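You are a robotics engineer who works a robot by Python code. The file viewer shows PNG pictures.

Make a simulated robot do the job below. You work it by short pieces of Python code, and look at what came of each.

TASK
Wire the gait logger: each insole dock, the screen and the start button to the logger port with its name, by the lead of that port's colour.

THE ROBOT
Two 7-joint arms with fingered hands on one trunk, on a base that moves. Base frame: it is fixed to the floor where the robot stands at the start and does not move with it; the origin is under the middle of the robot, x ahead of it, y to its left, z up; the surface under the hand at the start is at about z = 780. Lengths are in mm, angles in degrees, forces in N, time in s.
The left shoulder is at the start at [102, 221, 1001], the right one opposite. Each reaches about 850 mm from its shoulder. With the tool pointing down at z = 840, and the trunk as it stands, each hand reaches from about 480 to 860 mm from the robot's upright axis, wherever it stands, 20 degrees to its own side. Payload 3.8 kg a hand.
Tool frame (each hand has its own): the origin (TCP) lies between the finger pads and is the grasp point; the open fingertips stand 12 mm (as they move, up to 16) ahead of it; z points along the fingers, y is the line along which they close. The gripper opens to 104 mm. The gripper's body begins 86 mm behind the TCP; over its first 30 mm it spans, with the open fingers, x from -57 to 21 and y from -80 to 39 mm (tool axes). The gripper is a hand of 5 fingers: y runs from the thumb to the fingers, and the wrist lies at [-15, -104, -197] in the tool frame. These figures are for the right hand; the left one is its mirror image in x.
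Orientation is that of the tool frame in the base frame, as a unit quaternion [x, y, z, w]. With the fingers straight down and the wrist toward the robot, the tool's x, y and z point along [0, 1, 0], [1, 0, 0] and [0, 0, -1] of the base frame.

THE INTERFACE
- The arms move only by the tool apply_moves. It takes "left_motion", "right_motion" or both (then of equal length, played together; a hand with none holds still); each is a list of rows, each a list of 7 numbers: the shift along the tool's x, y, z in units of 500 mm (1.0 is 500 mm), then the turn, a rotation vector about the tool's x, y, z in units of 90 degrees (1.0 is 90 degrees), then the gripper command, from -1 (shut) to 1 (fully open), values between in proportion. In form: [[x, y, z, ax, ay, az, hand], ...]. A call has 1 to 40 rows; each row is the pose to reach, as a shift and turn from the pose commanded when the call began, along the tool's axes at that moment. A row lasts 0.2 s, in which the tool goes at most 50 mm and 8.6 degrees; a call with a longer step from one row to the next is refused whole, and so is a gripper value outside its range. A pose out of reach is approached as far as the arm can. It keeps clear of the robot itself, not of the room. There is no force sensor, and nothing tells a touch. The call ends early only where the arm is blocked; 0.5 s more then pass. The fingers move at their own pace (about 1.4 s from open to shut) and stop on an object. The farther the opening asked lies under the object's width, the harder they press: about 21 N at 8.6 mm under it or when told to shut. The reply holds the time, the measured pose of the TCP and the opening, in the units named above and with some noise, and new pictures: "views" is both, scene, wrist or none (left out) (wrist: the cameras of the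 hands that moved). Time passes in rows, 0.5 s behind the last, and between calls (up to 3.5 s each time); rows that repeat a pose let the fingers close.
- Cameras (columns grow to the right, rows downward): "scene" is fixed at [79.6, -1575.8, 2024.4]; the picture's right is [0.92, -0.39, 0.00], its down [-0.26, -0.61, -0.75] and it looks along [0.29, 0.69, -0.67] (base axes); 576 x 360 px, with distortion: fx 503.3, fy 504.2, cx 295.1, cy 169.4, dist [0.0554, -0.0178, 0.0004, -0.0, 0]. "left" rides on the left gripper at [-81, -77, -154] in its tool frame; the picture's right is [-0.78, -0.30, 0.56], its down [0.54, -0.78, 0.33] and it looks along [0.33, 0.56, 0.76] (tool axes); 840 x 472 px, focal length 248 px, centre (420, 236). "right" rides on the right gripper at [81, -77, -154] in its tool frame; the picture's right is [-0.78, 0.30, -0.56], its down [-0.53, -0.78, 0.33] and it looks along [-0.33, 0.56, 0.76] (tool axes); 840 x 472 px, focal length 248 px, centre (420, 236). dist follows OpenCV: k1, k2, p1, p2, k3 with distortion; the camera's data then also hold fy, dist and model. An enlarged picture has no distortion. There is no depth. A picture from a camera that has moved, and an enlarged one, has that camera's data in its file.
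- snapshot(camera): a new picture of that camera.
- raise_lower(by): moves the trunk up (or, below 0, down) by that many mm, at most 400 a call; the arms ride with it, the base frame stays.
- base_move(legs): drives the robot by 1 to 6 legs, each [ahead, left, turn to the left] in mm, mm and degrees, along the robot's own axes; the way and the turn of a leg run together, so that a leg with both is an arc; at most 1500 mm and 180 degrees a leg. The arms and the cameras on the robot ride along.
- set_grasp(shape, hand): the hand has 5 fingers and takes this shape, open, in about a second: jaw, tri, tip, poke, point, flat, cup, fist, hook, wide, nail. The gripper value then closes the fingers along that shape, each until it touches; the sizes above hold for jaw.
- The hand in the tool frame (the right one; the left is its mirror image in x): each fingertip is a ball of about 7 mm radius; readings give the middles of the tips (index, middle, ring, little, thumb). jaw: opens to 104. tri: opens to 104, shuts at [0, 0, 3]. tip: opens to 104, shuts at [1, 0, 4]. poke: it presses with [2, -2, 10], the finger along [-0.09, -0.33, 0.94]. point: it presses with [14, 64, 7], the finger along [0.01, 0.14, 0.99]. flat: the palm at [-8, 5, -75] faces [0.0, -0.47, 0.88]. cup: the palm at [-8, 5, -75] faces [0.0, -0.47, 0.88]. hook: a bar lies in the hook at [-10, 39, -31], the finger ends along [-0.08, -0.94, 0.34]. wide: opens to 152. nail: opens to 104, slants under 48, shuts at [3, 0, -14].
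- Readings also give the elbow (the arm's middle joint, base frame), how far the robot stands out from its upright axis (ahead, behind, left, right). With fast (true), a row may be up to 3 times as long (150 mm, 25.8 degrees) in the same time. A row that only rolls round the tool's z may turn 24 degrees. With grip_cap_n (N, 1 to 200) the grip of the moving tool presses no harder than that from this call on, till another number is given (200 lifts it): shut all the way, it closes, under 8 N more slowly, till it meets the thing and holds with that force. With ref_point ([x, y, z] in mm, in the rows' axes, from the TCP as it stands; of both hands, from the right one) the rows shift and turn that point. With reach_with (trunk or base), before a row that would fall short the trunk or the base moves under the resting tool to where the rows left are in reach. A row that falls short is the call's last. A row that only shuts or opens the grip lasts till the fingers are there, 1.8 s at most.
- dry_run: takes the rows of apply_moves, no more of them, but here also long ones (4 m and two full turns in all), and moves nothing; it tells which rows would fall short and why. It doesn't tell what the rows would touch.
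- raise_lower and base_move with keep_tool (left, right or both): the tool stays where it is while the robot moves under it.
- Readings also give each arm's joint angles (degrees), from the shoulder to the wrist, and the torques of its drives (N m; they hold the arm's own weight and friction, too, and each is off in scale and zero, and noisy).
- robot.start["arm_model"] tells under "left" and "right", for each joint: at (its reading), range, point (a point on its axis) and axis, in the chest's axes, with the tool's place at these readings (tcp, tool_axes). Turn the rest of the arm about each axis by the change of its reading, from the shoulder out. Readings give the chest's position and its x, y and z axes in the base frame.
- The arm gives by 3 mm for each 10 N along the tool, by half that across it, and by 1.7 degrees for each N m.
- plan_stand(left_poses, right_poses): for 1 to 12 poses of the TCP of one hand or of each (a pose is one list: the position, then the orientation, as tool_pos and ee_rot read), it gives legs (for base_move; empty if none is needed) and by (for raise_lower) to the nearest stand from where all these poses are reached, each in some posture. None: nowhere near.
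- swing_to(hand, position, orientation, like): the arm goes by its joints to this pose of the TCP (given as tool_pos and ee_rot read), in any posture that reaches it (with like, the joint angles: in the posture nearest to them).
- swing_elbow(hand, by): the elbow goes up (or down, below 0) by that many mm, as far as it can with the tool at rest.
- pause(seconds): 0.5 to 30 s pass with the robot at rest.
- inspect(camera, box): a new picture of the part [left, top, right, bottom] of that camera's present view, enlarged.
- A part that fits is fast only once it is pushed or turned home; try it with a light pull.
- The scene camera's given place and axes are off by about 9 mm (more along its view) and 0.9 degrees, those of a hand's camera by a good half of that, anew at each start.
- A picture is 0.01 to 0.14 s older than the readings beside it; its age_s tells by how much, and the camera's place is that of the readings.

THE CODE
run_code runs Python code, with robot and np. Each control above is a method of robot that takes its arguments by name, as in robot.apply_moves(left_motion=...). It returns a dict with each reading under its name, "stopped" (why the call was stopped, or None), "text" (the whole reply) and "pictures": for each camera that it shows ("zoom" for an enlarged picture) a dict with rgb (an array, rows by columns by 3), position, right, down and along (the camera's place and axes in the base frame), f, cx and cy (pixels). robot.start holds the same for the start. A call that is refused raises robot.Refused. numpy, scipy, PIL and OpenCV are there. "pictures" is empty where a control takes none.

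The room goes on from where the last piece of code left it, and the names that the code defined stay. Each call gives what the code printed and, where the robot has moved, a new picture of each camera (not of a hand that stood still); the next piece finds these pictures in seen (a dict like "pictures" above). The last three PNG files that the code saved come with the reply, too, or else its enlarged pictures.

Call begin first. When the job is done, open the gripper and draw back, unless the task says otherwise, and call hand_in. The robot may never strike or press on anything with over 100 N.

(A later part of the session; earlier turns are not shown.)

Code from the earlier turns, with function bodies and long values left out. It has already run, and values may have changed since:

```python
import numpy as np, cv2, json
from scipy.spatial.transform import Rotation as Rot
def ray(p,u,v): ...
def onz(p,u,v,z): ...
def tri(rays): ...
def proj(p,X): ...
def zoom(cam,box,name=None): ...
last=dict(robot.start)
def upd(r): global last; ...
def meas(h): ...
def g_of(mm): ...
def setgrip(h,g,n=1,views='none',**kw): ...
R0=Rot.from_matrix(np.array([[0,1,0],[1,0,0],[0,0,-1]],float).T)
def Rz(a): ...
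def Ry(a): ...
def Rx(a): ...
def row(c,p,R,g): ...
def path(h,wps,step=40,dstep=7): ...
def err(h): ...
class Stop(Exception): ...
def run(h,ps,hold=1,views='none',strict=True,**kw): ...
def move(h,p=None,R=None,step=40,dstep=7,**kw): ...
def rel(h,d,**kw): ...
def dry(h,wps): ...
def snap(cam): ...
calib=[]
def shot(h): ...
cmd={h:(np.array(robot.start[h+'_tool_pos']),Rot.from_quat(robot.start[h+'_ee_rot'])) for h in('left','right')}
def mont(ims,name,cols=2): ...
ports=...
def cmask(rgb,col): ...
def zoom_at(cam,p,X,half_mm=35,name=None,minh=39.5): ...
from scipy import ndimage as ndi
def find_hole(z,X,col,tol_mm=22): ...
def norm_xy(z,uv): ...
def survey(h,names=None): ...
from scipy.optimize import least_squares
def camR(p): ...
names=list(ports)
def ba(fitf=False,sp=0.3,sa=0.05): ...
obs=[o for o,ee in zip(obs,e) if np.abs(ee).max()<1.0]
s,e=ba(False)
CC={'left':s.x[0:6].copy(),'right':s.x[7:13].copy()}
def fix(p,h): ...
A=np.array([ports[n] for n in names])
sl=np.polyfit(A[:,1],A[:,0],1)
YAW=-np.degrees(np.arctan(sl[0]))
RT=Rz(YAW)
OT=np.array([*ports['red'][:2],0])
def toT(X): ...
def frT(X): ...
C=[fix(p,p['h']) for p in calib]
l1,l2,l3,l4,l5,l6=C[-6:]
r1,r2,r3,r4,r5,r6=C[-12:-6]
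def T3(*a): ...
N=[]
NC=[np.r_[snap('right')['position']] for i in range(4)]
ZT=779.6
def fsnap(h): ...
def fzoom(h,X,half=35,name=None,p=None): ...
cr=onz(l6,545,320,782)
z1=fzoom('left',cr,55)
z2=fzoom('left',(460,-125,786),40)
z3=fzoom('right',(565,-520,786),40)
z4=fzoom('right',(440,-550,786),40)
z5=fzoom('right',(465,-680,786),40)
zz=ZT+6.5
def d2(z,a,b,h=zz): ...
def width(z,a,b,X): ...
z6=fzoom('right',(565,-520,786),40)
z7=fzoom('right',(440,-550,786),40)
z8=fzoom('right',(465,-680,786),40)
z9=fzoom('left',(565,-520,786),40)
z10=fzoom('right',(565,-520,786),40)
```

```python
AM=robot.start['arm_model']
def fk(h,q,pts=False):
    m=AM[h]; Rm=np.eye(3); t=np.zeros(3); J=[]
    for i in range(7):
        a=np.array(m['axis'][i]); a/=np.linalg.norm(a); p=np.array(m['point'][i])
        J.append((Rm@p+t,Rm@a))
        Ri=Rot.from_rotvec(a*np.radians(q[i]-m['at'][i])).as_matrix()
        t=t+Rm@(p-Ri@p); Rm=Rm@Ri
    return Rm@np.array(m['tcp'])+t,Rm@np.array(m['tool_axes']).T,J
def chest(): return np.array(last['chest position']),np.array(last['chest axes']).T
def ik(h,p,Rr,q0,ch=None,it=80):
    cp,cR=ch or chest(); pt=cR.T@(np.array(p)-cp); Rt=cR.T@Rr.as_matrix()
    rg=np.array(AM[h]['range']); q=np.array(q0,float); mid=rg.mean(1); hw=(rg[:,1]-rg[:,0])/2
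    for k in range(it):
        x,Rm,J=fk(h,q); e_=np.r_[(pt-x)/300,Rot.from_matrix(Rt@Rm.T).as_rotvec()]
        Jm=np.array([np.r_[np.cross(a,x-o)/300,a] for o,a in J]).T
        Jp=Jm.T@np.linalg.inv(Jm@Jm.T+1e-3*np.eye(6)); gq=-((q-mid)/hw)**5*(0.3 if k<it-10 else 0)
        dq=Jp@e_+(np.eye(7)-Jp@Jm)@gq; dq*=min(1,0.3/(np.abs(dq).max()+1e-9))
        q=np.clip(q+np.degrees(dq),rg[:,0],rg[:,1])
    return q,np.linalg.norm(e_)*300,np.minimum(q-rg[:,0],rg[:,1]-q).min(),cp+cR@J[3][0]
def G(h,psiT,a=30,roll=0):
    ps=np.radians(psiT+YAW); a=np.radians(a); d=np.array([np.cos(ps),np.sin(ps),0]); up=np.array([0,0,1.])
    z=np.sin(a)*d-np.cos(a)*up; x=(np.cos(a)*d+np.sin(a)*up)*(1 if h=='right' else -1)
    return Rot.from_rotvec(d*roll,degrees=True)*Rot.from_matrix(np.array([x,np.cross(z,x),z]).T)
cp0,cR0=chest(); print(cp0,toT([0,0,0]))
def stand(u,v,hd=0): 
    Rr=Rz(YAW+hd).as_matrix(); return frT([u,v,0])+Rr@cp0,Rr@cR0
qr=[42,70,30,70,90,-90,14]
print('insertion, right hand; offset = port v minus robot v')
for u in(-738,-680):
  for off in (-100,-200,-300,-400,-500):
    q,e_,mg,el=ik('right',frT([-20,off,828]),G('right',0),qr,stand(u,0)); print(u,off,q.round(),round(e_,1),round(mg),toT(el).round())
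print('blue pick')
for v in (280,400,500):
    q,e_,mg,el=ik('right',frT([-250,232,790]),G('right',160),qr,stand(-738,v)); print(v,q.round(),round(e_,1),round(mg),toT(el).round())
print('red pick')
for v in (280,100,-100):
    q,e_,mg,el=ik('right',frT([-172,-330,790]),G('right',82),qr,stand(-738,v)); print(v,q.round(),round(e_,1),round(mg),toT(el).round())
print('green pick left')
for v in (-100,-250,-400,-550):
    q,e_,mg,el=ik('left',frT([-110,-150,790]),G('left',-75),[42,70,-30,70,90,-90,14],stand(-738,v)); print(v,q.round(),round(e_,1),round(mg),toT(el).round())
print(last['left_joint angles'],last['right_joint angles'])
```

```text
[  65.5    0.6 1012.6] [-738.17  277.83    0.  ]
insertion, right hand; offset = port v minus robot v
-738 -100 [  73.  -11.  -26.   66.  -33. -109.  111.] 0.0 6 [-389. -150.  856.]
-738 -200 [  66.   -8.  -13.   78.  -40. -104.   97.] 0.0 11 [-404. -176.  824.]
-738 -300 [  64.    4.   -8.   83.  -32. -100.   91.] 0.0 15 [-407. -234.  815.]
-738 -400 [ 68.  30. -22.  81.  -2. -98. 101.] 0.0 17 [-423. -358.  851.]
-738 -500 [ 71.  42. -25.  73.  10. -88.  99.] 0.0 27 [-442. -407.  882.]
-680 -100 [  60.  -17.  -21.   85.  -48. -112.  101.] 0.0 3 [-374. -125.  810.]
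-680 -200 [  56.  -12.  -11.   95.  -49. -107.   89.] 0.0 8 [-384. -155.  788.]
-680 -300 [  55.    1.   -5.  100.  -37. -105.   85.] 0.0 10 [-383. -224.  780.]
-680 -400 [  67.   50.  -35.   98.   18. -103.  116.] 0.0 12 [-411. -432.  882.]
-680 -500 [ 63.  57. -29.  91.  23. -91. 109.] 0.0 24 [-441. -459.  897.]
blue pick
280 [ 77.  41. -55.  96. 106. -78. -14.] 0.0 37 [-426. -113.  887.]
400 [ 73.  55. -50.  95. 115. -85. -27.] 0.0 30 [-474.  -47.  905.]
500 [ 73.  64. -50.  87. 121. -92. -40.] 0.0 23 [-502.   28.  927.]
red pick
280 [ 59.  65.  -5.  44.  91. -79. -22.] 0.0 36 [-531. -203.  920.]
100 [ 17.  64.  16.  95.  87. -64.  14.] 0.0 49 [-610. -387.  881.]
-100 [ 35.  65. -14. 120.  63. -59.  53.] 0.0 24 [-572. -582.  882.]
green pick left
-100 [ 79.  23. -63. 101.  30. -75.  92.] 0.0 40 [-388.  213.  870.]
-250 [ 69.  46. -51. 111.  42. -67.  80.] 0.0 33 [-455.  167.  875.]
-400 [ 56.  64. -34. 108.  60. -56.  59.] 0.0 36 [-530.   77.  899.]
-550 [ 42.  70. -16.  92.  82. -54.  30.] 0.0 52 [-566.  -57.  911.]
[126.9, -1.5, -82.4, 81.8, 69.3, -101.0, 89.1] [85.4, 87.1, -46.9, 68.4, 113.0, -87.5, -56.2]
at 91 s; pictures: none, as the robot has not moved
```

```python
def stand(u,v,hd=0,dz=0): 
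    Rr=Rz(YAW+hd).as_matrix(); return frT([u,v,dz])+Rr@cp0,Rr@cR0
for dz in (0,100,180):
 for u in(-738,-690):
  for off in (-160,-280,-400,-560):
    q,e_,mg,el=ik('right',frT([-20,off,828]),G('right',0),qr,stand(u,0,0,dz)); print(dz,u,off,q.round(),round(e_,1),round(mg),toT(el).round())
# floor things from the scene camera
S=robot.start['pictures']['scene']
print('table leg',toT(onz(S,244,272,0)))
print('shelf foot',toT(onz(S,226,178,0)),toT(onz(S,60,205,0)))
print('base front wheel',toT(onz(S,192,322,0)))
zoom('scene',[0,120,384,360],'a.png')
```

```text
0 -738 -160 [  68.  -10.  -17.   75.  -39. -106.  102.] 0.0 9 [-400. -163.  834.]
0 -738 -280 [  64.   -0.   -7.   83.  -36. -100.   91.] 0.0 15 [-407. -216.  815.]
0 -738 -400 [ 68.  30. -22.  81.  -2. -98. 101.] 0.0 17 [-423. -358.  851.]
0 -738 -560 [ 73.  45. -24.  65.  13. -81.  94.] 0.0 34 [-445. -419.  897.]
0 -690 -160 [  59.  -13.  -15.   89.  -48. -108.   95.] 0.0 7 [-385. -146.  801.]
0 -690 -280 [  56.   -5.   -3.   97.  -43. -103.   84.] 0.0 12 [-388. -193.  786.]
0 -690 -400 [  66.   46.  -33.   95.   14. -103.  113.] 0.0 12 [-413. -420.  873.]
0 -690 -560 [ 64.  57. -24.  80.  22. -84. 100.] 0.0 31 [-447. -457.  898.]
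100 -738 -160 [ 60.  -6. -21.  71. -36. -98. 112.] 0.0 17 [-424. -178.  901.]
100 -738 -280 [ 55.   1.  -8.  79. -35. -91. 100.] 0.0 24 [-439. -220.  881.]
100 -738 -400 [ 55.  12.  -1.  78. -25. -84.  93.] 0.0 31 [-443. -282.  886.]
100 -738 -560 [ 61.  33.  -6.  60.  -4. -71.  90.] 0.0 44 [-447. -376.  937.]
100 -690 -160 [  50.   -9.  -19.   85.  -43. -101.  106.] 0.0 14 [-416. -167.  868.]
100 -690 -280 [ 46.  -2.  -6.  93. -39. -94.  95.] 0.0 21 [-429. -210.  853.]
100 -690 -400 [ 46.   9.   4.  92. -28. -87.  87.] 0.0 28 [-431. -268.  856.]
100 -690 -560 [ 49.  35.   2.  77.  -3. -76.  89.] 0.0 39 [-442. -387.  906.]
180 -738 -160 [ 57.  -5. -25.  62. -34. -89. 121.] 0.0 18 [-434. -185.  969.]
180 -738 -280 [ 51.   3. -11.  71. -33. -82. 108.] 0.0 26 [-454. -228.  949.]
180 -738 -400 [ 51.  11.  -1.  70. -27. -74.  99.] 0.0 34 [-458. -275.  952.]
180 -738 -560 [ 59.  25.   3.  50. -15. -59.  91.] 0.0 48 [-442. -346.  998.]
180 -690 -160 [ 46.  -6. -22.  78. -40. -93. 116.] 0.0 17 [-431. -181.  934.]
180 -690 -280 [ 41.   2.  -9.  86. -36. -86. 104.] 0.0 25 [-450. -224.  920.]
180 -690 -400 [ 41.   9.   3.  85. -28. -77.  95.] 0.0 32 [-453. -270.  923.]
180 -690 -560 [ 46.  24.  10.  69. -13. -65.  86.] 0.0 47 [-440. -346.  959.]
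table leg [-291.72  249.04    0.  ]
shelf foot [-264.37  943.93    0.  ] [-1182.95   970.24     0.  ]
base front wheel [-567.88   43.81   -0.  ]
at 91 s; pictures: a.png
```

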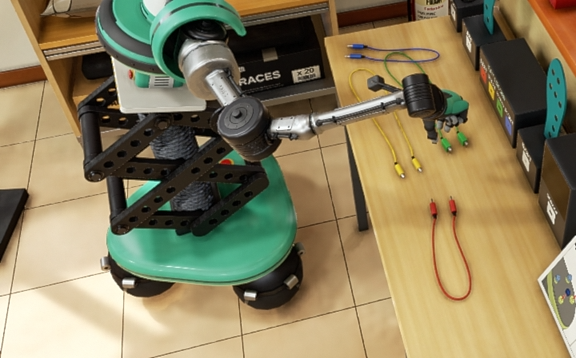

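```python
def sync():
    for h in cmd: cmd[h]=meas(h)
move('right',(480,-560,1000),Rz(0)*R0)
move('right',(380,-480,1000),Rz(-60)*R0)
move('left',(480,-20,1000),R0)
r=upd(robot.raise_lower(by=100)); sync(); print(r['text'])
```

```text
clock: 98.2
left_tool_pos: [479.5, -18.3, 1099.9]
left_ee_rot: [0.707, 0.707, 0.002, -0.002]
left_opening: 23.4
left_shape: tri
left_fingertips: [[-9.6, 19.0, 4.0], [8.0, 19.7, 4.4], [25.4, -7.9, -56.2], [36.5, -8.1, -62.0], [-0.3, -19.9, 3.4]]
left_joint angles: [99.3, 16.3, -59.3, 104.7, 56.7, -113.6, 71.2]
left_joint torques: [14.15, -1.38, 9.54, 0.22, -0.45, 0.21, -0.17]
left_elbow: [347.3, 277.6, 1130.7]
right_tool_pos: [378.8, -481.7, 1100.5]
right_ee_rot: [0.966, 0.26, -0.001, 0.0]
right_opening: 23.2
right_shape: tri
right_fingertips: [[8.6, 18.9, 3.8], [-9.2, 19.4, 3.6], [-25.5, -7.3, -54.9], [-36.7, -8.2, -61.8], [-0.3, -20.6, 3.4]]
right_joint angles: [60.2, 105.8, -22.8, 121.2, 76.7, -101.8, 75.1]
right_joint torques: [4.09, 6.53, 8.96, -1.37, -0.47, 0.04, -0.08]
right_elbow: [26.6, -506.8, 1183.0]
trunk travel left (down, up): [-200.0, 256.0]
robot x, y, heading: [-1.0, 1.9, 0.0]
stands out: [537.0, 316.0, 344.0, 577.0]
chest position: [20.8, -0.9, 1125.8]
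chest axes: [[0.985, 0.0001, -0.1728], [0.0, 1.0, 0.0002], [0.1728, -0.0002, 0.985]]
at 98 s; pictures: scene, right, left
```

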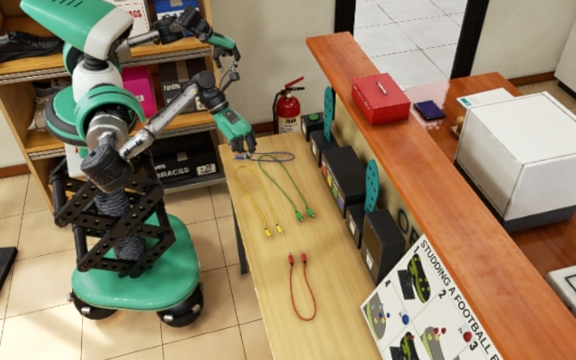

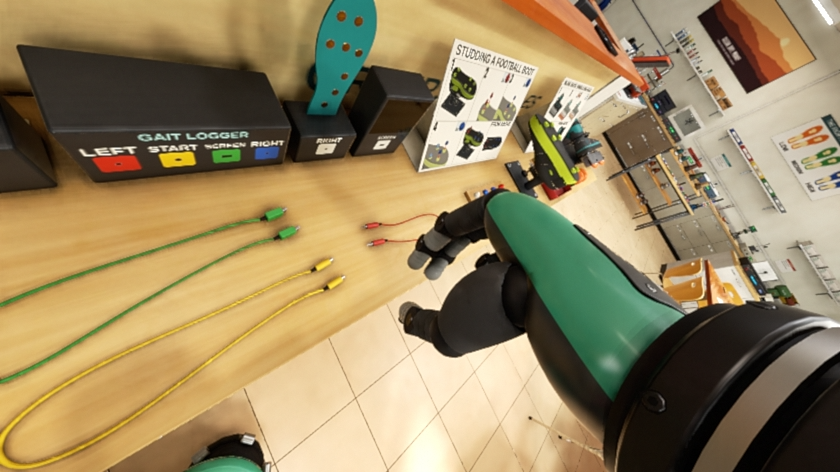

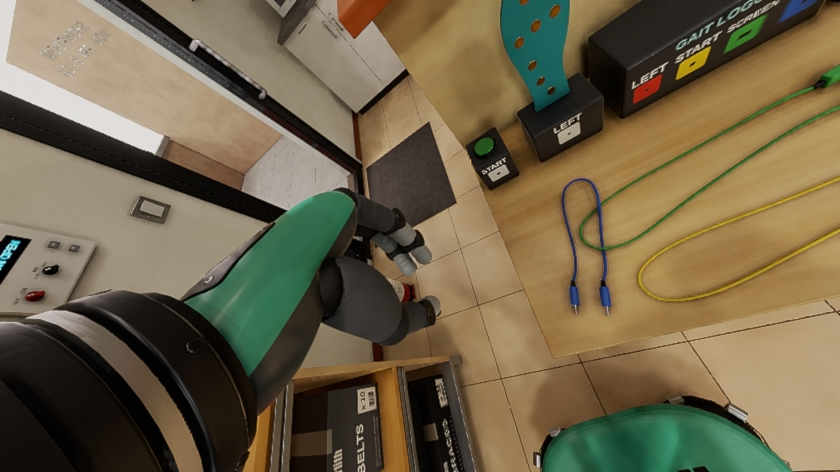

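```python
p=fsnap('right'); print(toT(onz(p,530,418,0)),toT(onz(p,540,160,900)),toT(onz(p,690,290,0)))
zoom('right',[420,330,660,470],'a.png')
cp0,cR0=chest()
ql=[60,30,-10,80,0,-90,90]
for v in (-350,-450,-550):
  for n,X,Rr in [('pick',[-110,-150,790],G('left',-75,0)),('pick30',[-110,-150,790],G('left',-75,30)),('roll',[-110,-150,795],G('left',-75,0,45)),('roll-',[-110,-150,795],G('left',-75,0,-45)),('ins',[-20,-116,828],G('left',0,30))]:
    q,e_,mg,el=ik('left',frT(X),Rr,ql,stand(-700,v)); print(v,n,q.round(),round(e_,1),round(mg),toT(el).round())
```

```text
[-1528.8  -1242.22     0.  ] [ -156.18 -1004.09   900.  ] [-3379.84 -7053.86     0.  ]
-350 pick [ 52.  41. -51.  99.  25. -78.  60.] 0.0 37 [-468.   46.  958.]
-350 pick30 [ 28.  40. -23. 102.  39. -55.  52.] 0.0 42 [-543.   51.  909.]
-350 roll [ 15.  29. -33. 107. -49. -53.  78.] 0.0 37 [-591.   -3.  859.]
-350 roll- [ 85.  23. -79.  42.  81. -90.  33.] 0.0 25 [-368.  -43. 1053.]
-350 ins [ 47.  -1. -14.  74. -35. -91. 106.] 0.0 22 [-440. -144.  905.]
-450 pick [ 44.  50. -39.  98.  31. -71.  49.] 0.0 44 [-509.  -16.  966.]
-450 pick30 [ 24.  47. -13.  95.  54. -52.  36.] 0.0 49 [-564.  -20.  928.]
-450 roll [  8.  37. -19. 108. -43. -42.  79.] 0.0 36 [-622.  -61.  879.]
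-450 roll- [ 83.  28. -71.  34.  75. -92.  20.] 0.0 23 [-377. -119. 1051.]
-450 ins [ 45.   5.  -4.  76. -32. -85.  97.] 0.0 28 [-447. -208.  899.]
-550 pick [ 37.  56. -27.  91.  40. -63.  35.] 0.0 52 [-537.  -96.  975.]
-550 pick30 [ 24.  49.  -4.  83.  68. -53.  16.] 0.0 61 [-566. -110.  940.]
-550 roll [  1.  39.  -4. 103. -36. -27.  76.] 0.0 41 [-645. -148.  889.]
-550 roll- [ 81.  25. -34.  19.  39. -95.   1.] 15.4 17 [-361. -246. 1088.]
-550 ins [ 46.  13.   3.  72. -25. -78.  91.] 0.0 36 [-447. -262.  908.]
at 98 s; pictures: a.png
```

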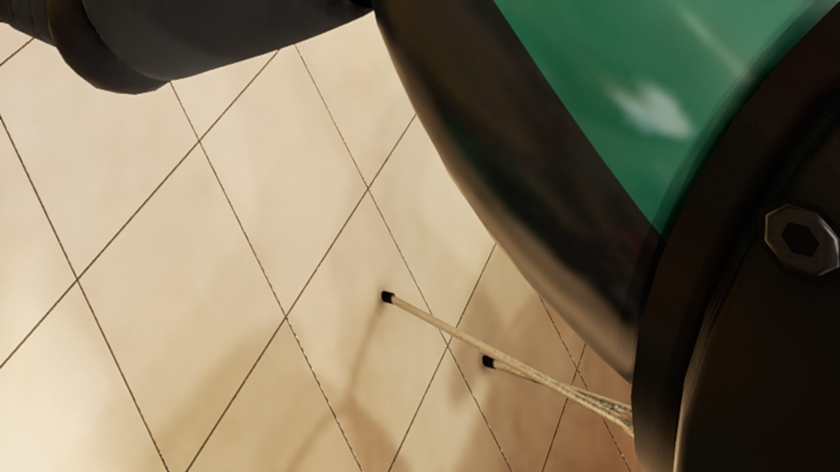

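```python
def baseT():
    x,y,hd=last['robot x, y, heading']; return toT([x,y,0])[:2],hd-YAW
def goto(u,v,hd=0,**kw):
    x,y,h0=last['robot x, y, heading']; legs=[]
    t=(YAW+hd)-h0
    if abs(t)>1.0: legs.append([0,0,float(t)]); h0+=t
    d=Rz(h0).inv().apply(frT([u,v,0])-[x,y,0]); legs.append([float(d[0]),float(d[1]),0])
    r=upd(robot.base_move(legs=legs,**kw)); sync(); print('base',r['stopped'],baseT()); return r
r=goto(-710,-470); print(r['text'])
def check_ports(h,p=None,ns=None):
    p=p or fsnap(h); out={}
    for n in ns or ports:
        z=fzoom(h,ports[n],p=p)
        if z is None: continue
        uv=find_hole(z,ports[n],n)
        if uv is None: continue
        o,d=ray(z,*uv); X=ports[n]; out[n]=RT.inv().apply(o+d*((X-o)@d)-X)
    return out
print(check_ports('left')); print(check_ports('right'))
```

```text
base None (array([-711.93, -473.9 ]), np.float64(-0.40903969142921603))
clock: 103.8
left_tool_pos: [399.1, -835.4, 1098.9]
left_ee_rot: [0.754, 0.657, 0.003, -0.002]
left_opening: 23.4
left_shape: tri
left_fingertips: [[-9.6, 19.0, 4.0], [8.0, 19.7, 4.4], [25.4, -7.9, -56.2], [36.5, -8.1, -62.0], [-0.3, -19.9, 3.4]]
left_joint angles: [99.5, 16.2, -59.4, 104.6, 56.7, -113.7, 71.3]
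left_joint torques: [13.6, -0.73, 9.7, 0.38, -0.47, 0.45, -0.19]
left_elbow: [309.2, -524.2, 1129.5]
right_tool_pos: [235.2, -1277.0, 1102.1]
right_ee_rot: [0.981, 0.192, 0.0, 0.001]
right_opening: 23.2
right_shape: tri
right_fingertips: [[8.6, 18.9, 3.8], [-9.2, 19.4, 3.6], [-25.5, -7.3, -54.9], [-36.7, -8.2, -61.8], [-0.3, -20.6, 3.4]]
right_joint angles: [60.4, 105.9, -22.7, 121.1, 76.7, -101.8, 75.1]
right_joint torques: [3.31, 5.99, 8.91, -0.97, -0.61, 0.04, 0.01]
right_elbow: [-119.5, -1252.8, 1183.2]
trunk travel left (down, up): [-200.0, 257.0]
robot x, y, heading: [-73.3, -748.6, -8.0]
stands out: [537.0, 331.0, 350.0, 576.0]
chest position: [-53.1, -751.3, 1126.0]
chest axes: [[0.9754, -0.137, -0.1727], [0.1389, 0.9903, -0.0009], [0.1711, -0.0232, 0.985]]
{'rdock': array([ 2.2 , -1.77,  0.38]), 'screen': array([ 1.77, -1.32,  0.81])}
{}
at 104 s; pictures: scene, right, left, 301_zoom.png, 302_zoom.png, 303_zoom.png
```

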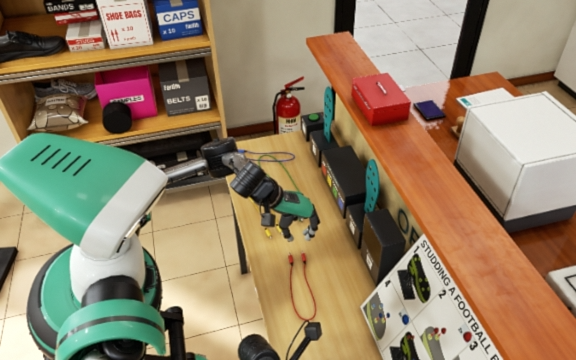

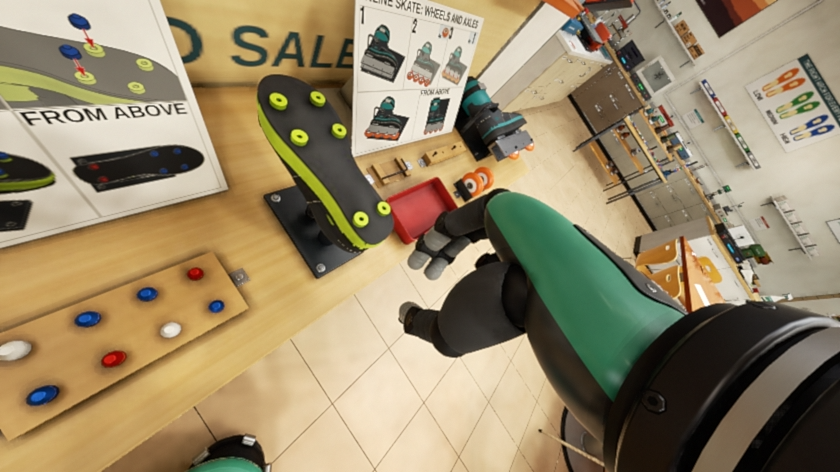

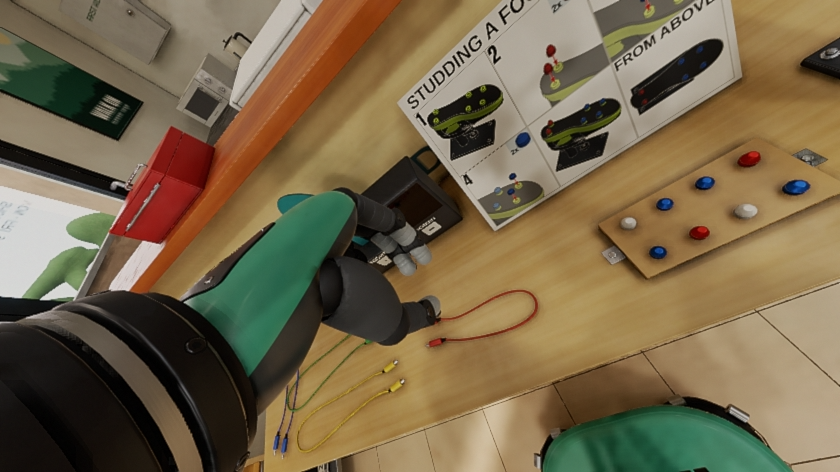

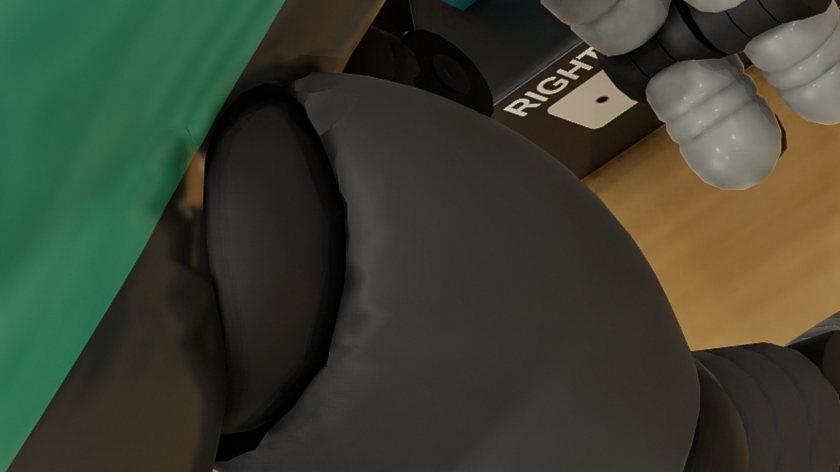

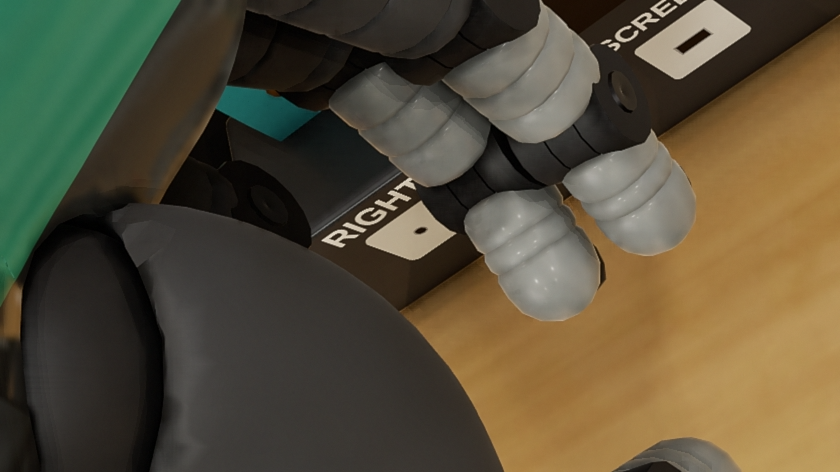

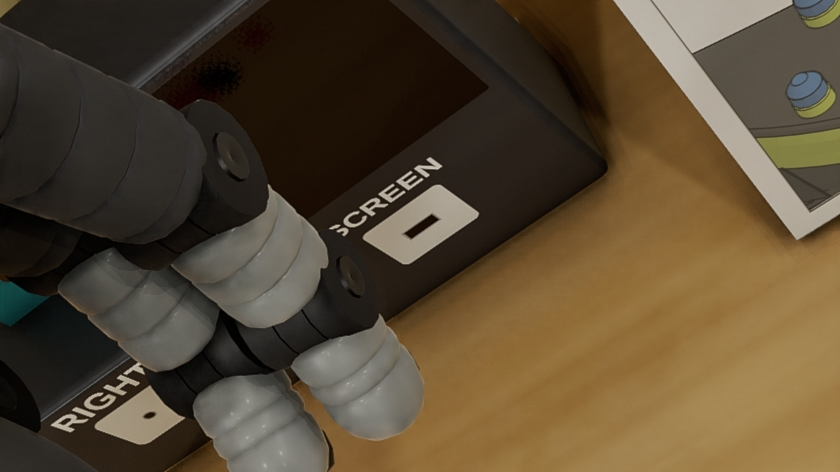

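```python
portsT={n:toT(ports[n]) for n in names}
CAMT={}
for h in('left','right'):
    A=[(p['tool'][1].inv().apply(q['position']-p['tool'][0]),p['tool'][1].inv()*camR(q)) for p,q in zip(calib,C) if p['h']==h]
    CAMT[h]=(np.mean([a[0] for a in A],0),Rot.concatenate([a[1] for a in A]).mean()); print(CAMT[h][0])
def toolcam(p):
    h=p['h']; Rt=camR(p)*CAMT[h][1].inv(); return p['position']-Rt.apply(CAMT[h][0]),Rt
def port_rays(h,ns=None,p=None):
    p=p or fsnap(h); out=[]
    for n in ns or ports:
        z=fzoom(h,ports[n],p=p)
        if z is None: continue
        uv=find_hole(z,ports[n],n)
        if uv is not None: out.append((n,*ray(z,*uv)))
    return out
def reloc(rays):
    global RT,OT,YAW
    def f(x,full=False):
        out=[]
        for n,o,d in rays:
            X=Rz(YAW+x[3]).apply(portsT[n])+OT+x[:3]; out.append(o+d*((X-o)@d)-X)
        if full: return np.array(out)
        return np.r_[np.concatenate(out)/0.3,x[:2]/5,x[2]/0.5,x[3]/0.3]
    s=least_squares(f,np.zeros(4),loss='soft_l1'); e=f(s.x,True)
    print('reloc',s.x,len(rays),'res',np.linalg.norm(e,axis=1))
    YAW+=s.x[3]; OT=OT+s.x[:3]; RT=Rz(YAW)
    for n in names: ports[n]=frT(portsT[n])
def eye(h,E,X,roll=0):
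    E=frT(E);X=frT(X); d=(X-E)/np.linalg.norm(X-E); sg=1 if h=='right' else -1
    dT=np.array([0.22*sg,0.25,0.94]); dT/=np.linalg.norm(dT)
    Rr,_=Rot.align_vectors([d,[0,0,1]],[dT,[0,1,0]],weights=[np.inf,1])
    Rr=Rot.from_rotvec(d*roll*sg,degrees=True)*Rr
    return E-Rr.apply(CAMT[h][0]),Rr
for roll in (-30,0,30,60,90):
    p_,R_=eye('right',[-290,-480,985],[-50,-130,815],roll)
    q,e_,mg,el=ik('right',p_,R_,last['right_joint angles']); print(roll,toT(p_).round(),'wrist',toT(p_+R_.apply([-15,-104,-197])).round(),q.round(),round(e_,1),round(mg),toT(el).round())
```

```text
[ -83.09  -77.62 -154.24]
[  79.68  -73.36 -150.27]
-30 [-133. -387. 1015.] wrist [-258. -570. 1040.] [ 74.  38. -74. 106.  -4.  -7.  38.] 0.0 38 [-427. -852. 1019.]
0 [-115. -422.  968.] wrist [-264. -586. 1000.] [ 59.  37. -62. 106.  -4. -15.  54.] 0.0 38 [-457. -851.  967.]
30 [-124. -444.  911.] wrist [-286. -588.  964.] [ 46.  35. -54. 108.  -2. -26.  70.] 0.0 36 [-491. -843.  925.]
60 [-158. -445.  860.] wrist [-320. -576.  940.] [ 33.  29. -46. 112.   1. -39.  82.] 0.0 32 [-534. -820.  883.]
90 [-207. -427.  828.] wrist [-356. -553.  936.] [ 20.  19. -39. 117.   4. -54.  92.] 0.0 27 [-584. -773.  845.]
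at 104 s; pictures: none, as the robot has not moved
```

```python
for h in('left','right'):
    upd(robot.set_grasp(shape='tip',hand=h)); setgrip(h,g_of(26),n=2)
wl=[(frT([-200,-200,1000]),G('left',-75,0)),(frT([-150,-150,900]),G('left',-75,0))]
pe,Re=eye('right',[-310,-480,985],[-70,-130,815],30)
wr=[(frT([-300,-650,1050]),G('right',60,20)),(pe,Re)]
print(dry('left',wl)); print(dry('right',wr))
run('left',path('left',wl[:1])); upd(robot.pause(seconds=0.5)); rays=port_rays('left')
run('left',path('left',wl[1:])); upd(robot.pause(seconds=0.5)); rays+=port_rays('left')
run('right',path('right',wr)); upd(robot.pause(seconds=0.5)); rays+=port_rays('right')
reloc(rays)
g=frT([-125,-150,790])
za=fzoom('left',g,45); zb=fzoom('right',g,45); zc=fzoom('right',cmd['left'][0]+[0,0,30],80)
mont([za,zb,zc],'a.png'); print(last['left_joint angles'],last['right_joint angles'])
```

```text
every row is in reach
left fingertips at the last pose, as now bent (base frame): [[546.0, -499.0, 896.0], [521.0, -493.0, 947.0], [516.0, -478.0, 955.0], [514.0, -466.0, 962.0], [506.0, -504.0, 897.0]]
right hand would fall short: row 2 (row 2: joint 4 at its end (1 is at the shoulder); short by 295.0 mm and 63.0 degrees; another posture of the arm reaches the last pose; with reach_with the robot looks for a place from which the rows are in reach)
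right fingertips at the last pose, as now bent (base frame): [[510.0, -790.0, 923.0], [468.0, -826.0, 938.0], [467.0, -844.0, 936.0], [468.0, -857.0, 936.0], [481.0, -794.0, 897.0]]
!! right None [-180.09 -185.58  140.21] [  5.85  44.13 -44.08]
clock: 116.2
left_tool_pos: [526.1, -501.7, 900.0]
left_ee_rot: [0.661, 0.751, 0.002, 0.001]
left_opening: 25.1
left_shape: tip
left_fingertips: [[-0.2, 18.8, 3.7], [9.5, -3.9, -46.7], [24.9, -7.6, -54.7], [36.3, -8.3, -61.1], [-0.5, -21.5, 2.8]]
left_joint angles: [83.1, 71.8, -74.1, 109.9, 54.2, -69.8, 57.7]
left_joint torques: [10.22, 1.03, 10.68, 1.06, -0.51, 0.51, -0.18]
left_elbow: [170.5, -287.8, 1090.0]
right_tool_pos: [313.6, -979.1, 1051.6]
right_ee_rot: [0.883, 0.436, 0.157, -0.075]
right_opening: 23.7
right_shape: tip
right_fingertips: [[-0.9, 20.4, 3.8], [-8.4, -4.2, -46.7], [-25.0, -6.6, -55.1], [-36.7, -8.2, -61.8], [0.0, -21.2, 4.1]]
right_joint angles: [76.3, 63.6, -38.5, 143.8, 65.5, -105.7, 100.0]
right_joint torques: [7.03, 2.69, 7.42, -0.19, -0.51, 0.21, -0.01]
right_elbow: [60.4, -1246.9, 1081.8]
right hand out of reach, approached as far as the arm can: row 9 (row 9: joint 4 at its end (1 is at the shoulder); short by 32.0 mm and 7.0 degrees)
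right joints allow a turn about the tool's z of: [70.0, 0.0]
trunk travel left (down, up): [-200.0, 257.0]
robot x, y, heading: [-73.4, -748.6, -8.0]
stands out: [606.0, 331.0, 559.0, 547.0]
chest position: [-52.3, -751.4, 1124.4]
chest axes: [[0.9752, -0.1369, -0.174], [0.1391, 0.9903, 0.0003], [0.1723, -0.0245, 0.9847]]
Traceback (most recent call last):
  File "code18", line 10, in <module>
    run('right',path('right',wr)); upd(robot.pause(seconds=0.5)); rays+=port_rays('right')
    ~~~^^^^^^^^^^^^^^^^^^^^^^^^^^
  File "code4", line 32, in run
    if strict: raise Stop()
               ^^^^^^^^^^^^
Stop
at 116 s; pictures: scene, right, left, 331_zoom.png, 332_zoom.png, 333_zoom.png
```

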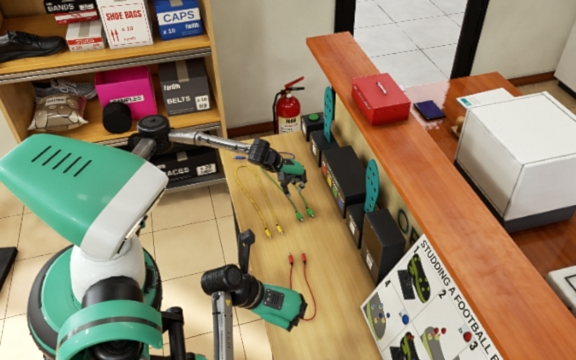

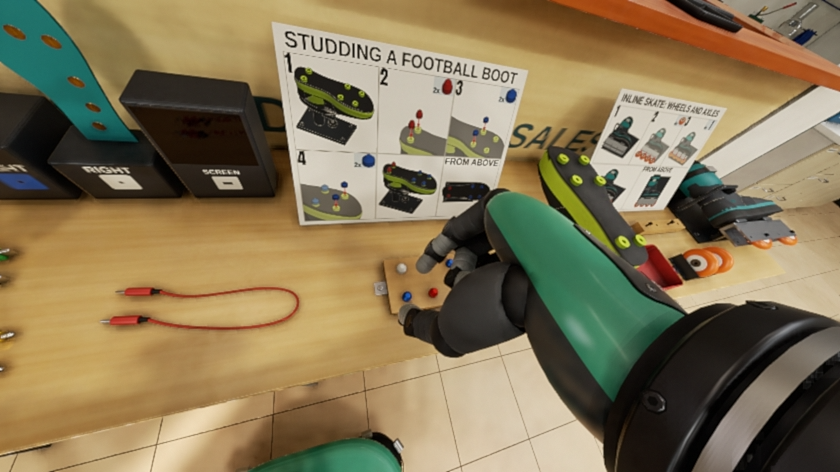

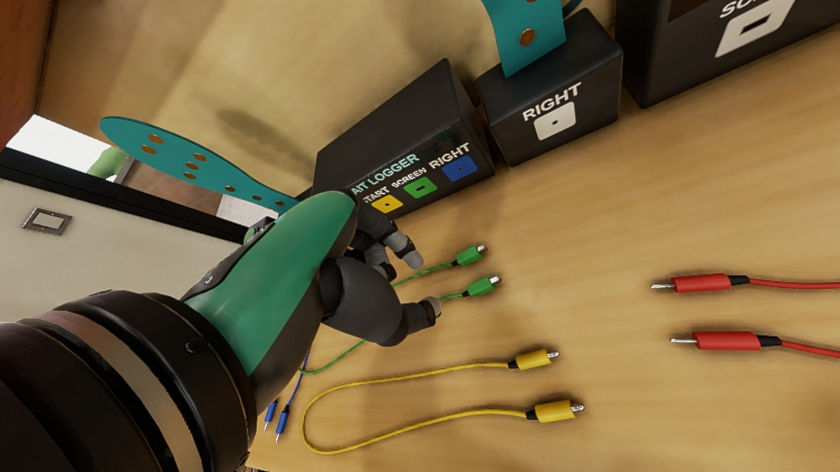

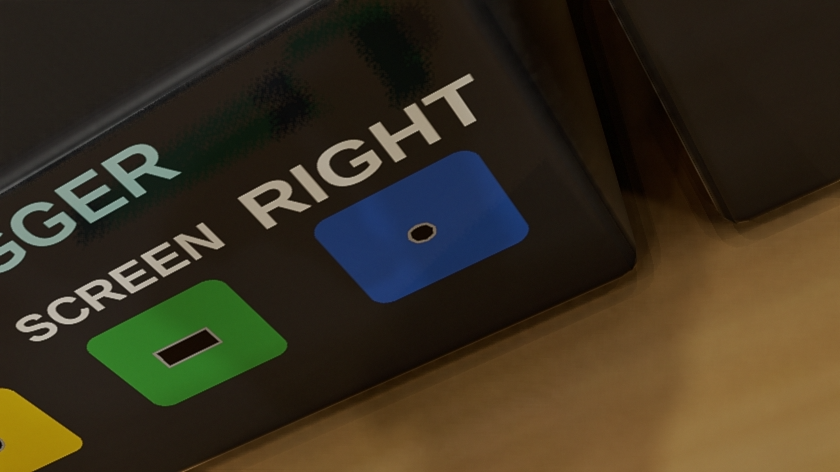

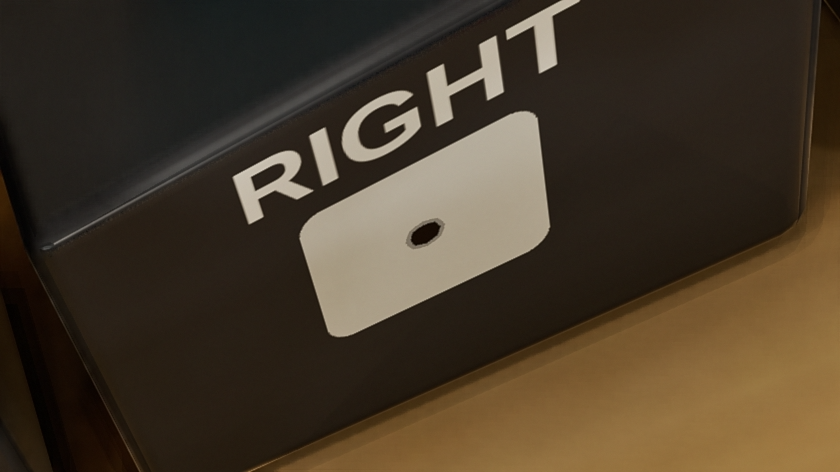

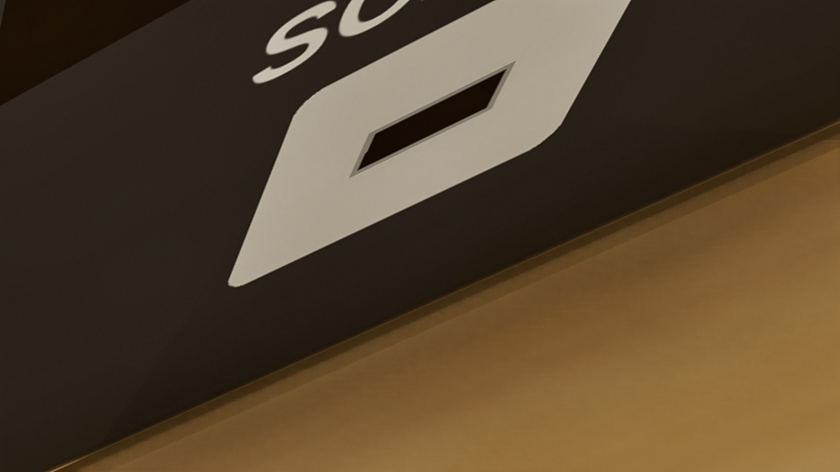

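```python
def go(h,wps,step=40,dstep=7,**kw):
    t=dry(h,wps)
    if not t.startswith('every row is in reach'):
        print(t); raise Stop()
    return run(h,path(h,wps,step,dstep),**kw)
def settle(t=0.5): upd(robot.pause(seconds=t))
go('right',[(frT([-220,-560,1020]),G('right',80,40)),(pe,Re)]); settle(); rays+=port_rays('right')
reloc(rays)
g=frT([-125,-150,790])
za=fzoom('left',g,45); zb=fzoom('right',g,45); zc=fzoom('right',cmd['left'][0]+[0,0,30],80)
mont([za,zb,zc],'a.png'); print(last['left_joint angles'],last['right_joint angles'])
```

```text
reloc [-0.24 -0.89  0.47 -0.03] 16 res [0.55 0.51 0.38 0.28 0.3  0.25 0.14 0.23 0.17 0.14 0.45 0.41 0.44 0.4
 0.3  0.36]
[83.0, 71.8, -74.1, 109.8, 54.2, -69.8, 57.7] [45.8, 37.0, -56.1, 112.4, -5.6, -28.7, 74.5]
at 120 s; pictures: scene, right, a.png
```

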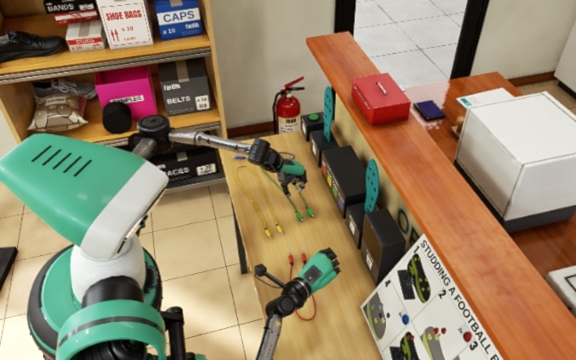

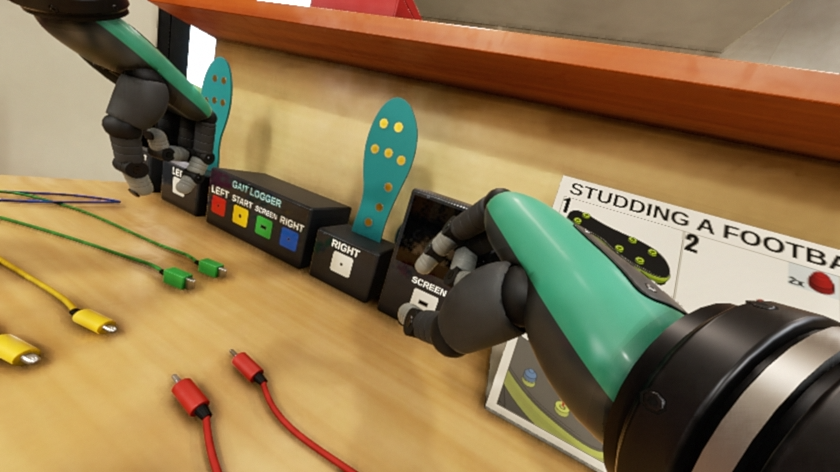

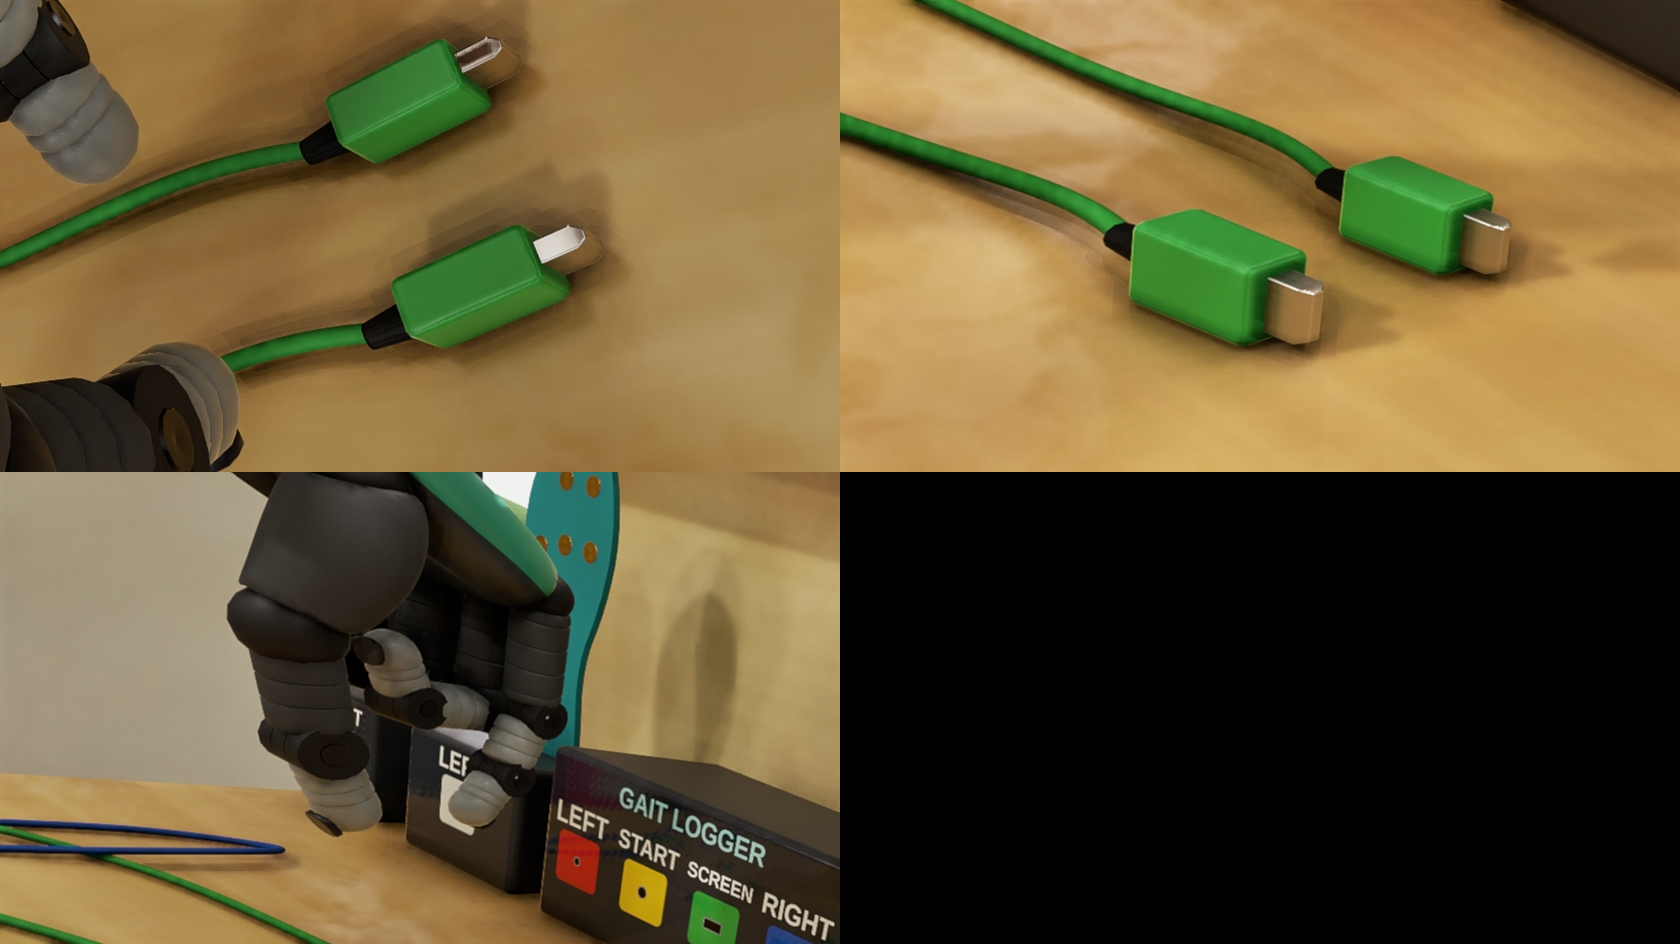

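```python
from scipy.spatial import ConvexHull
def projN(p,X):
    d=np.array(X,float)-p['position']; z=d@p['along']
    return np.c_[p['cx']+p['f']*(d@p['right'])/z,p['cy']+p['f']*(d@p['down'])/z]
_g=np.array([[np.cos(a)*np.cos(b),np.cos(a)*np.sin(b),np.sin(a)] for a in np.radians([0,30,60]) for b in np.radians([0,30,60,90])]+[[0,0,1]])
def box_pts(L,W,H,r):
    o=[]
    for sx in(-1,1):
        for sy in(-1,1):
            for sz in(-1,1):
                s_=np.array([sx,sy,sz]); o.append(s_*(np.array([L/2-r,W/2-r,H/2-r])+r*_g)+[-L/2,0,0])
    return np.concatenate(o)
def cyl_pts(L,D,r=0.5,x0=0):
    t=np.linspace(0,2*np.pi,48,endpoint=False); o=[]
    for x,rr in((0,D/2-r),(-0.3*r,D/2-0.3*r),(-r,D/2),(-L+r,D/2),(-L+0.3*r,D/2-0.3*r),(-L,D/2-r)): o.append(np.c_[np.full(48,x+x0),rr*np.cos(t),rr*np.sin(t)])
    return np.concatenate(o)
DIM={'green':[28,18,10,1.2],'red':[28,12],'blue':[28,12],'yellow':[28,12]}
PIN={'green':(10,12,4),'red':(14,3.5),'blue':(14,3.5),'yellow':(10,5)}
def body(col,dim=None):
    dim=DIM[col] if dim is None else dim
    return box_pts(*dim) if col=='green' else cyl_pts(*dim)
def pmask(rgb,col):
    a=cv2.GaussianBlur(rgb,(0,0),0.7).astype(float); R_,G_,B_=a[...,0],a[...,1],a[...,2]
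    if col=='green': return (G_>1.13*R_)&(G_>1.25*B_)&(G_>28)
    if col=='blue': return (B_>1.25*R_)&(B_>1.1*G_)&(B_>30)
    if col=='red': return (G_<0.47*R_)&(R_>55)&(G_-B_<0.17*R_)
    return (G_>0.70*R_)&(G_-B_>0.42*R_)&(R_>80)
def contour(z,col,pose,margin=5):
    m=ndi.binary_opening(pmask(z['rgb'],col),iterations=2)
    uv=projN(z,pose[1].apply(body(col))+pose[0]); s=z['f']/((pose[0]-z['position'])@z['along'])
    reg=np.zeros(m.shape,np.uint8); cv2.fillConvexPoly(reg,cv2.convexHull(uv.astype(np.int32)),1)
    lab,n=ndi.label(m); 
    if n==0: return np.zeros((0,2))
    cnt=np.bincount(lab[reg>0],minlength=n+1); cnt[0]=0
    if cnt.max()==0: return np.zeros((0,2))
    keep=np.isin(lab,np.where(cnt>0.15*cnt.max())[0])
    near=ndi.distance_transform_edt(reg==0)<margin*s
    keep=ndi.binary_fill_holes(keep)
    big=cv2.resize(keep.astype(np.float32),None,fx=3,fy=3,interpolation=cv2.INTER_LINEAR)>0.45
    cs,_=cv2.findContours(big.astype(np.uint8),cv2.RETR_EXTERNAL,cv2.CHAIN_APPROX_NONE)
    c=(np.concatenate([k[:,0] for k in cs])[::9]+0.5)/3
    H,W=m.shape; c=c[(c[:,0]>3)&(c[:,0]<W-3)&(c[:,1]>3)&(c[:,1]<H-3)]
    return c[near[c[:,1].astype(int),c[:,0].astype(int)]]
def sdist(z,X,c):
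    uv=projN(z,X); eq=ConvexHull(uv).equations
    return (c@eq[:,:2].T+eq[:,2]).max(1)*((X.mean(0)-z['position'])@z['along'])/z['f']
def fitplug(zs,col,pose,pts=(),prior=None,fitdim=False,table=False,iters=2):
    # pts: (z,(u,v),model point); prior(pose)->residuals
    dim=np.array(DIM[col],float)
    for it in range(iters):
        cs=[contour(z,col,pose,6 if it==0 else 2) for z in zs]
        def mk(x): return (pose[0]+x[:3],pose[1]*Rot.from_rotvec(x[3:6],degrees=True))
        def f(x):
            P_=mk(x); B=P_[1].apply(body(col,dim+x[6:] if fitdim else dim))+P_[0]; out=[]
            for z,c in zip(zs,cs):
                if len(c)==0: continue
                d=sdist(z,B,c)/0.15
                sc=np.where(d<0,1.0,3.0) if k else 8.0
                out.append(np.sign(d)*sc*np.sqrt(np.log1p((d/sc)**2))*0.5)
            for z,uv,mp in pts:
                o,d=ray(z,*uv); X=P_[1].apply(mp)+P_[0]; out.append((o+d*((X-o)@d)-X)/0.08)
            if table: out.append([(B[:,2].min()-ZT)/0.05,P_[1].apply([1,0,0])[2]*57/0.5])
            if prior: out.append(prior(P_))
            out.append(x[:3]/20); out.append(x[3:6]/np.array([0.1 if col!='green' else 20,20,20]))
            return np.concatenate([np.atleast_1d(o) for o in out])
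        x=np.zeros(6+(len(dim) if fitdim else 0))
        for k in((0,1) if it==0 else (1,)):
            x=least_squares(f,x,diff_step=None,x_scale=1.0,max_nfev=40).x
        pose=mk(x)
        if fitdim: dim=dim+x[6:]
    return (pose,dim) if fitdim else pose
def overlay(z,col,pose,extra=()):
    im=z['rgb'].copy(); sh=4
    def poly(X,c):
        uv=projN(z,pose[1].apply(X)+pose[0])-0.5; hull=uv[ConvexHull(uv).vertices]
        cv2.polylines(im,[np.round(hull*16).astype(np.int32)],True,c,1,cv2.LINE_AA,sh)
    poly(body(col),(255,0,255)); pn=PIN[col]
    poly(box_pts(pn[0],pn[1],pn[2],0.5)+[pn[0],0,0] if col=='green' else cyl_pts(pn[0],pn[1],1.0,pn[0]),(0,255,255))
    for X in extra:
        uv=proj(z,X)-0.5; cv2.drawMarker(im,(int(round(uv[0])),int(round(uv[1]))),(255,255,0),0,10,1)
    return im
def mkpose(front,back,roll=0):
    a=np.array(front)-back; a/=np.linalg.norm(a); y=np.cross([0,0,1],a); y/=np.linalg.norm(y)
    return (np.array(front,float),Rot.from_matrix(np.array([a,y,np.cross(a,y)]).T)*Rx(roll))
def desc(P_):
    a=RT.inv().apply(P_[1].apply([1,0,0])); y=P_[1].apply([0,1,0]); z=P_[1].apply([0,0,1])
    return f"front {toT(P_[0]).round(2)} yaw {np.degrees(np.arctan2(a[1],a[0])):.1f} pitch {np.degrees(np.arcsin(a[2])):.1f} roll {np.degrees(np.arctan2(y[2],z[2])):.1f}"
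g1=mkpose(onz(za,468,78,ZT+9),onz(za,345,135,ZT+9),90); g2=mkpose(onz(za,548,265,ZT+9),onz(za,415,315,ZT+9),90)
g1,d1=fitplug([za,zb],'green',g1,fitdim=True); g2,d2_=fitplug([za,zb],'green',g2,fitdim=True)
print(desc(g1),d1);print(desc(g2),d2_)
DIM['green']=list((d1+d2_)/2)
mont([overlay(z,'green',g) for g in(g1,g2) for z in(za,zb)],'a.png')
```

```text
front [ -95.62 -166.97  789.56] yaw -79.9 pitch 0.4 roll 90.1 [28.94 17.93 11.96  2.33]
front [-134.74 -174.23  789.61] yaw -80.1 pitch 0.6 roll 89.6 [29.13 18.29 12.01  2.62]
at 120 s; pictures: a.png
```

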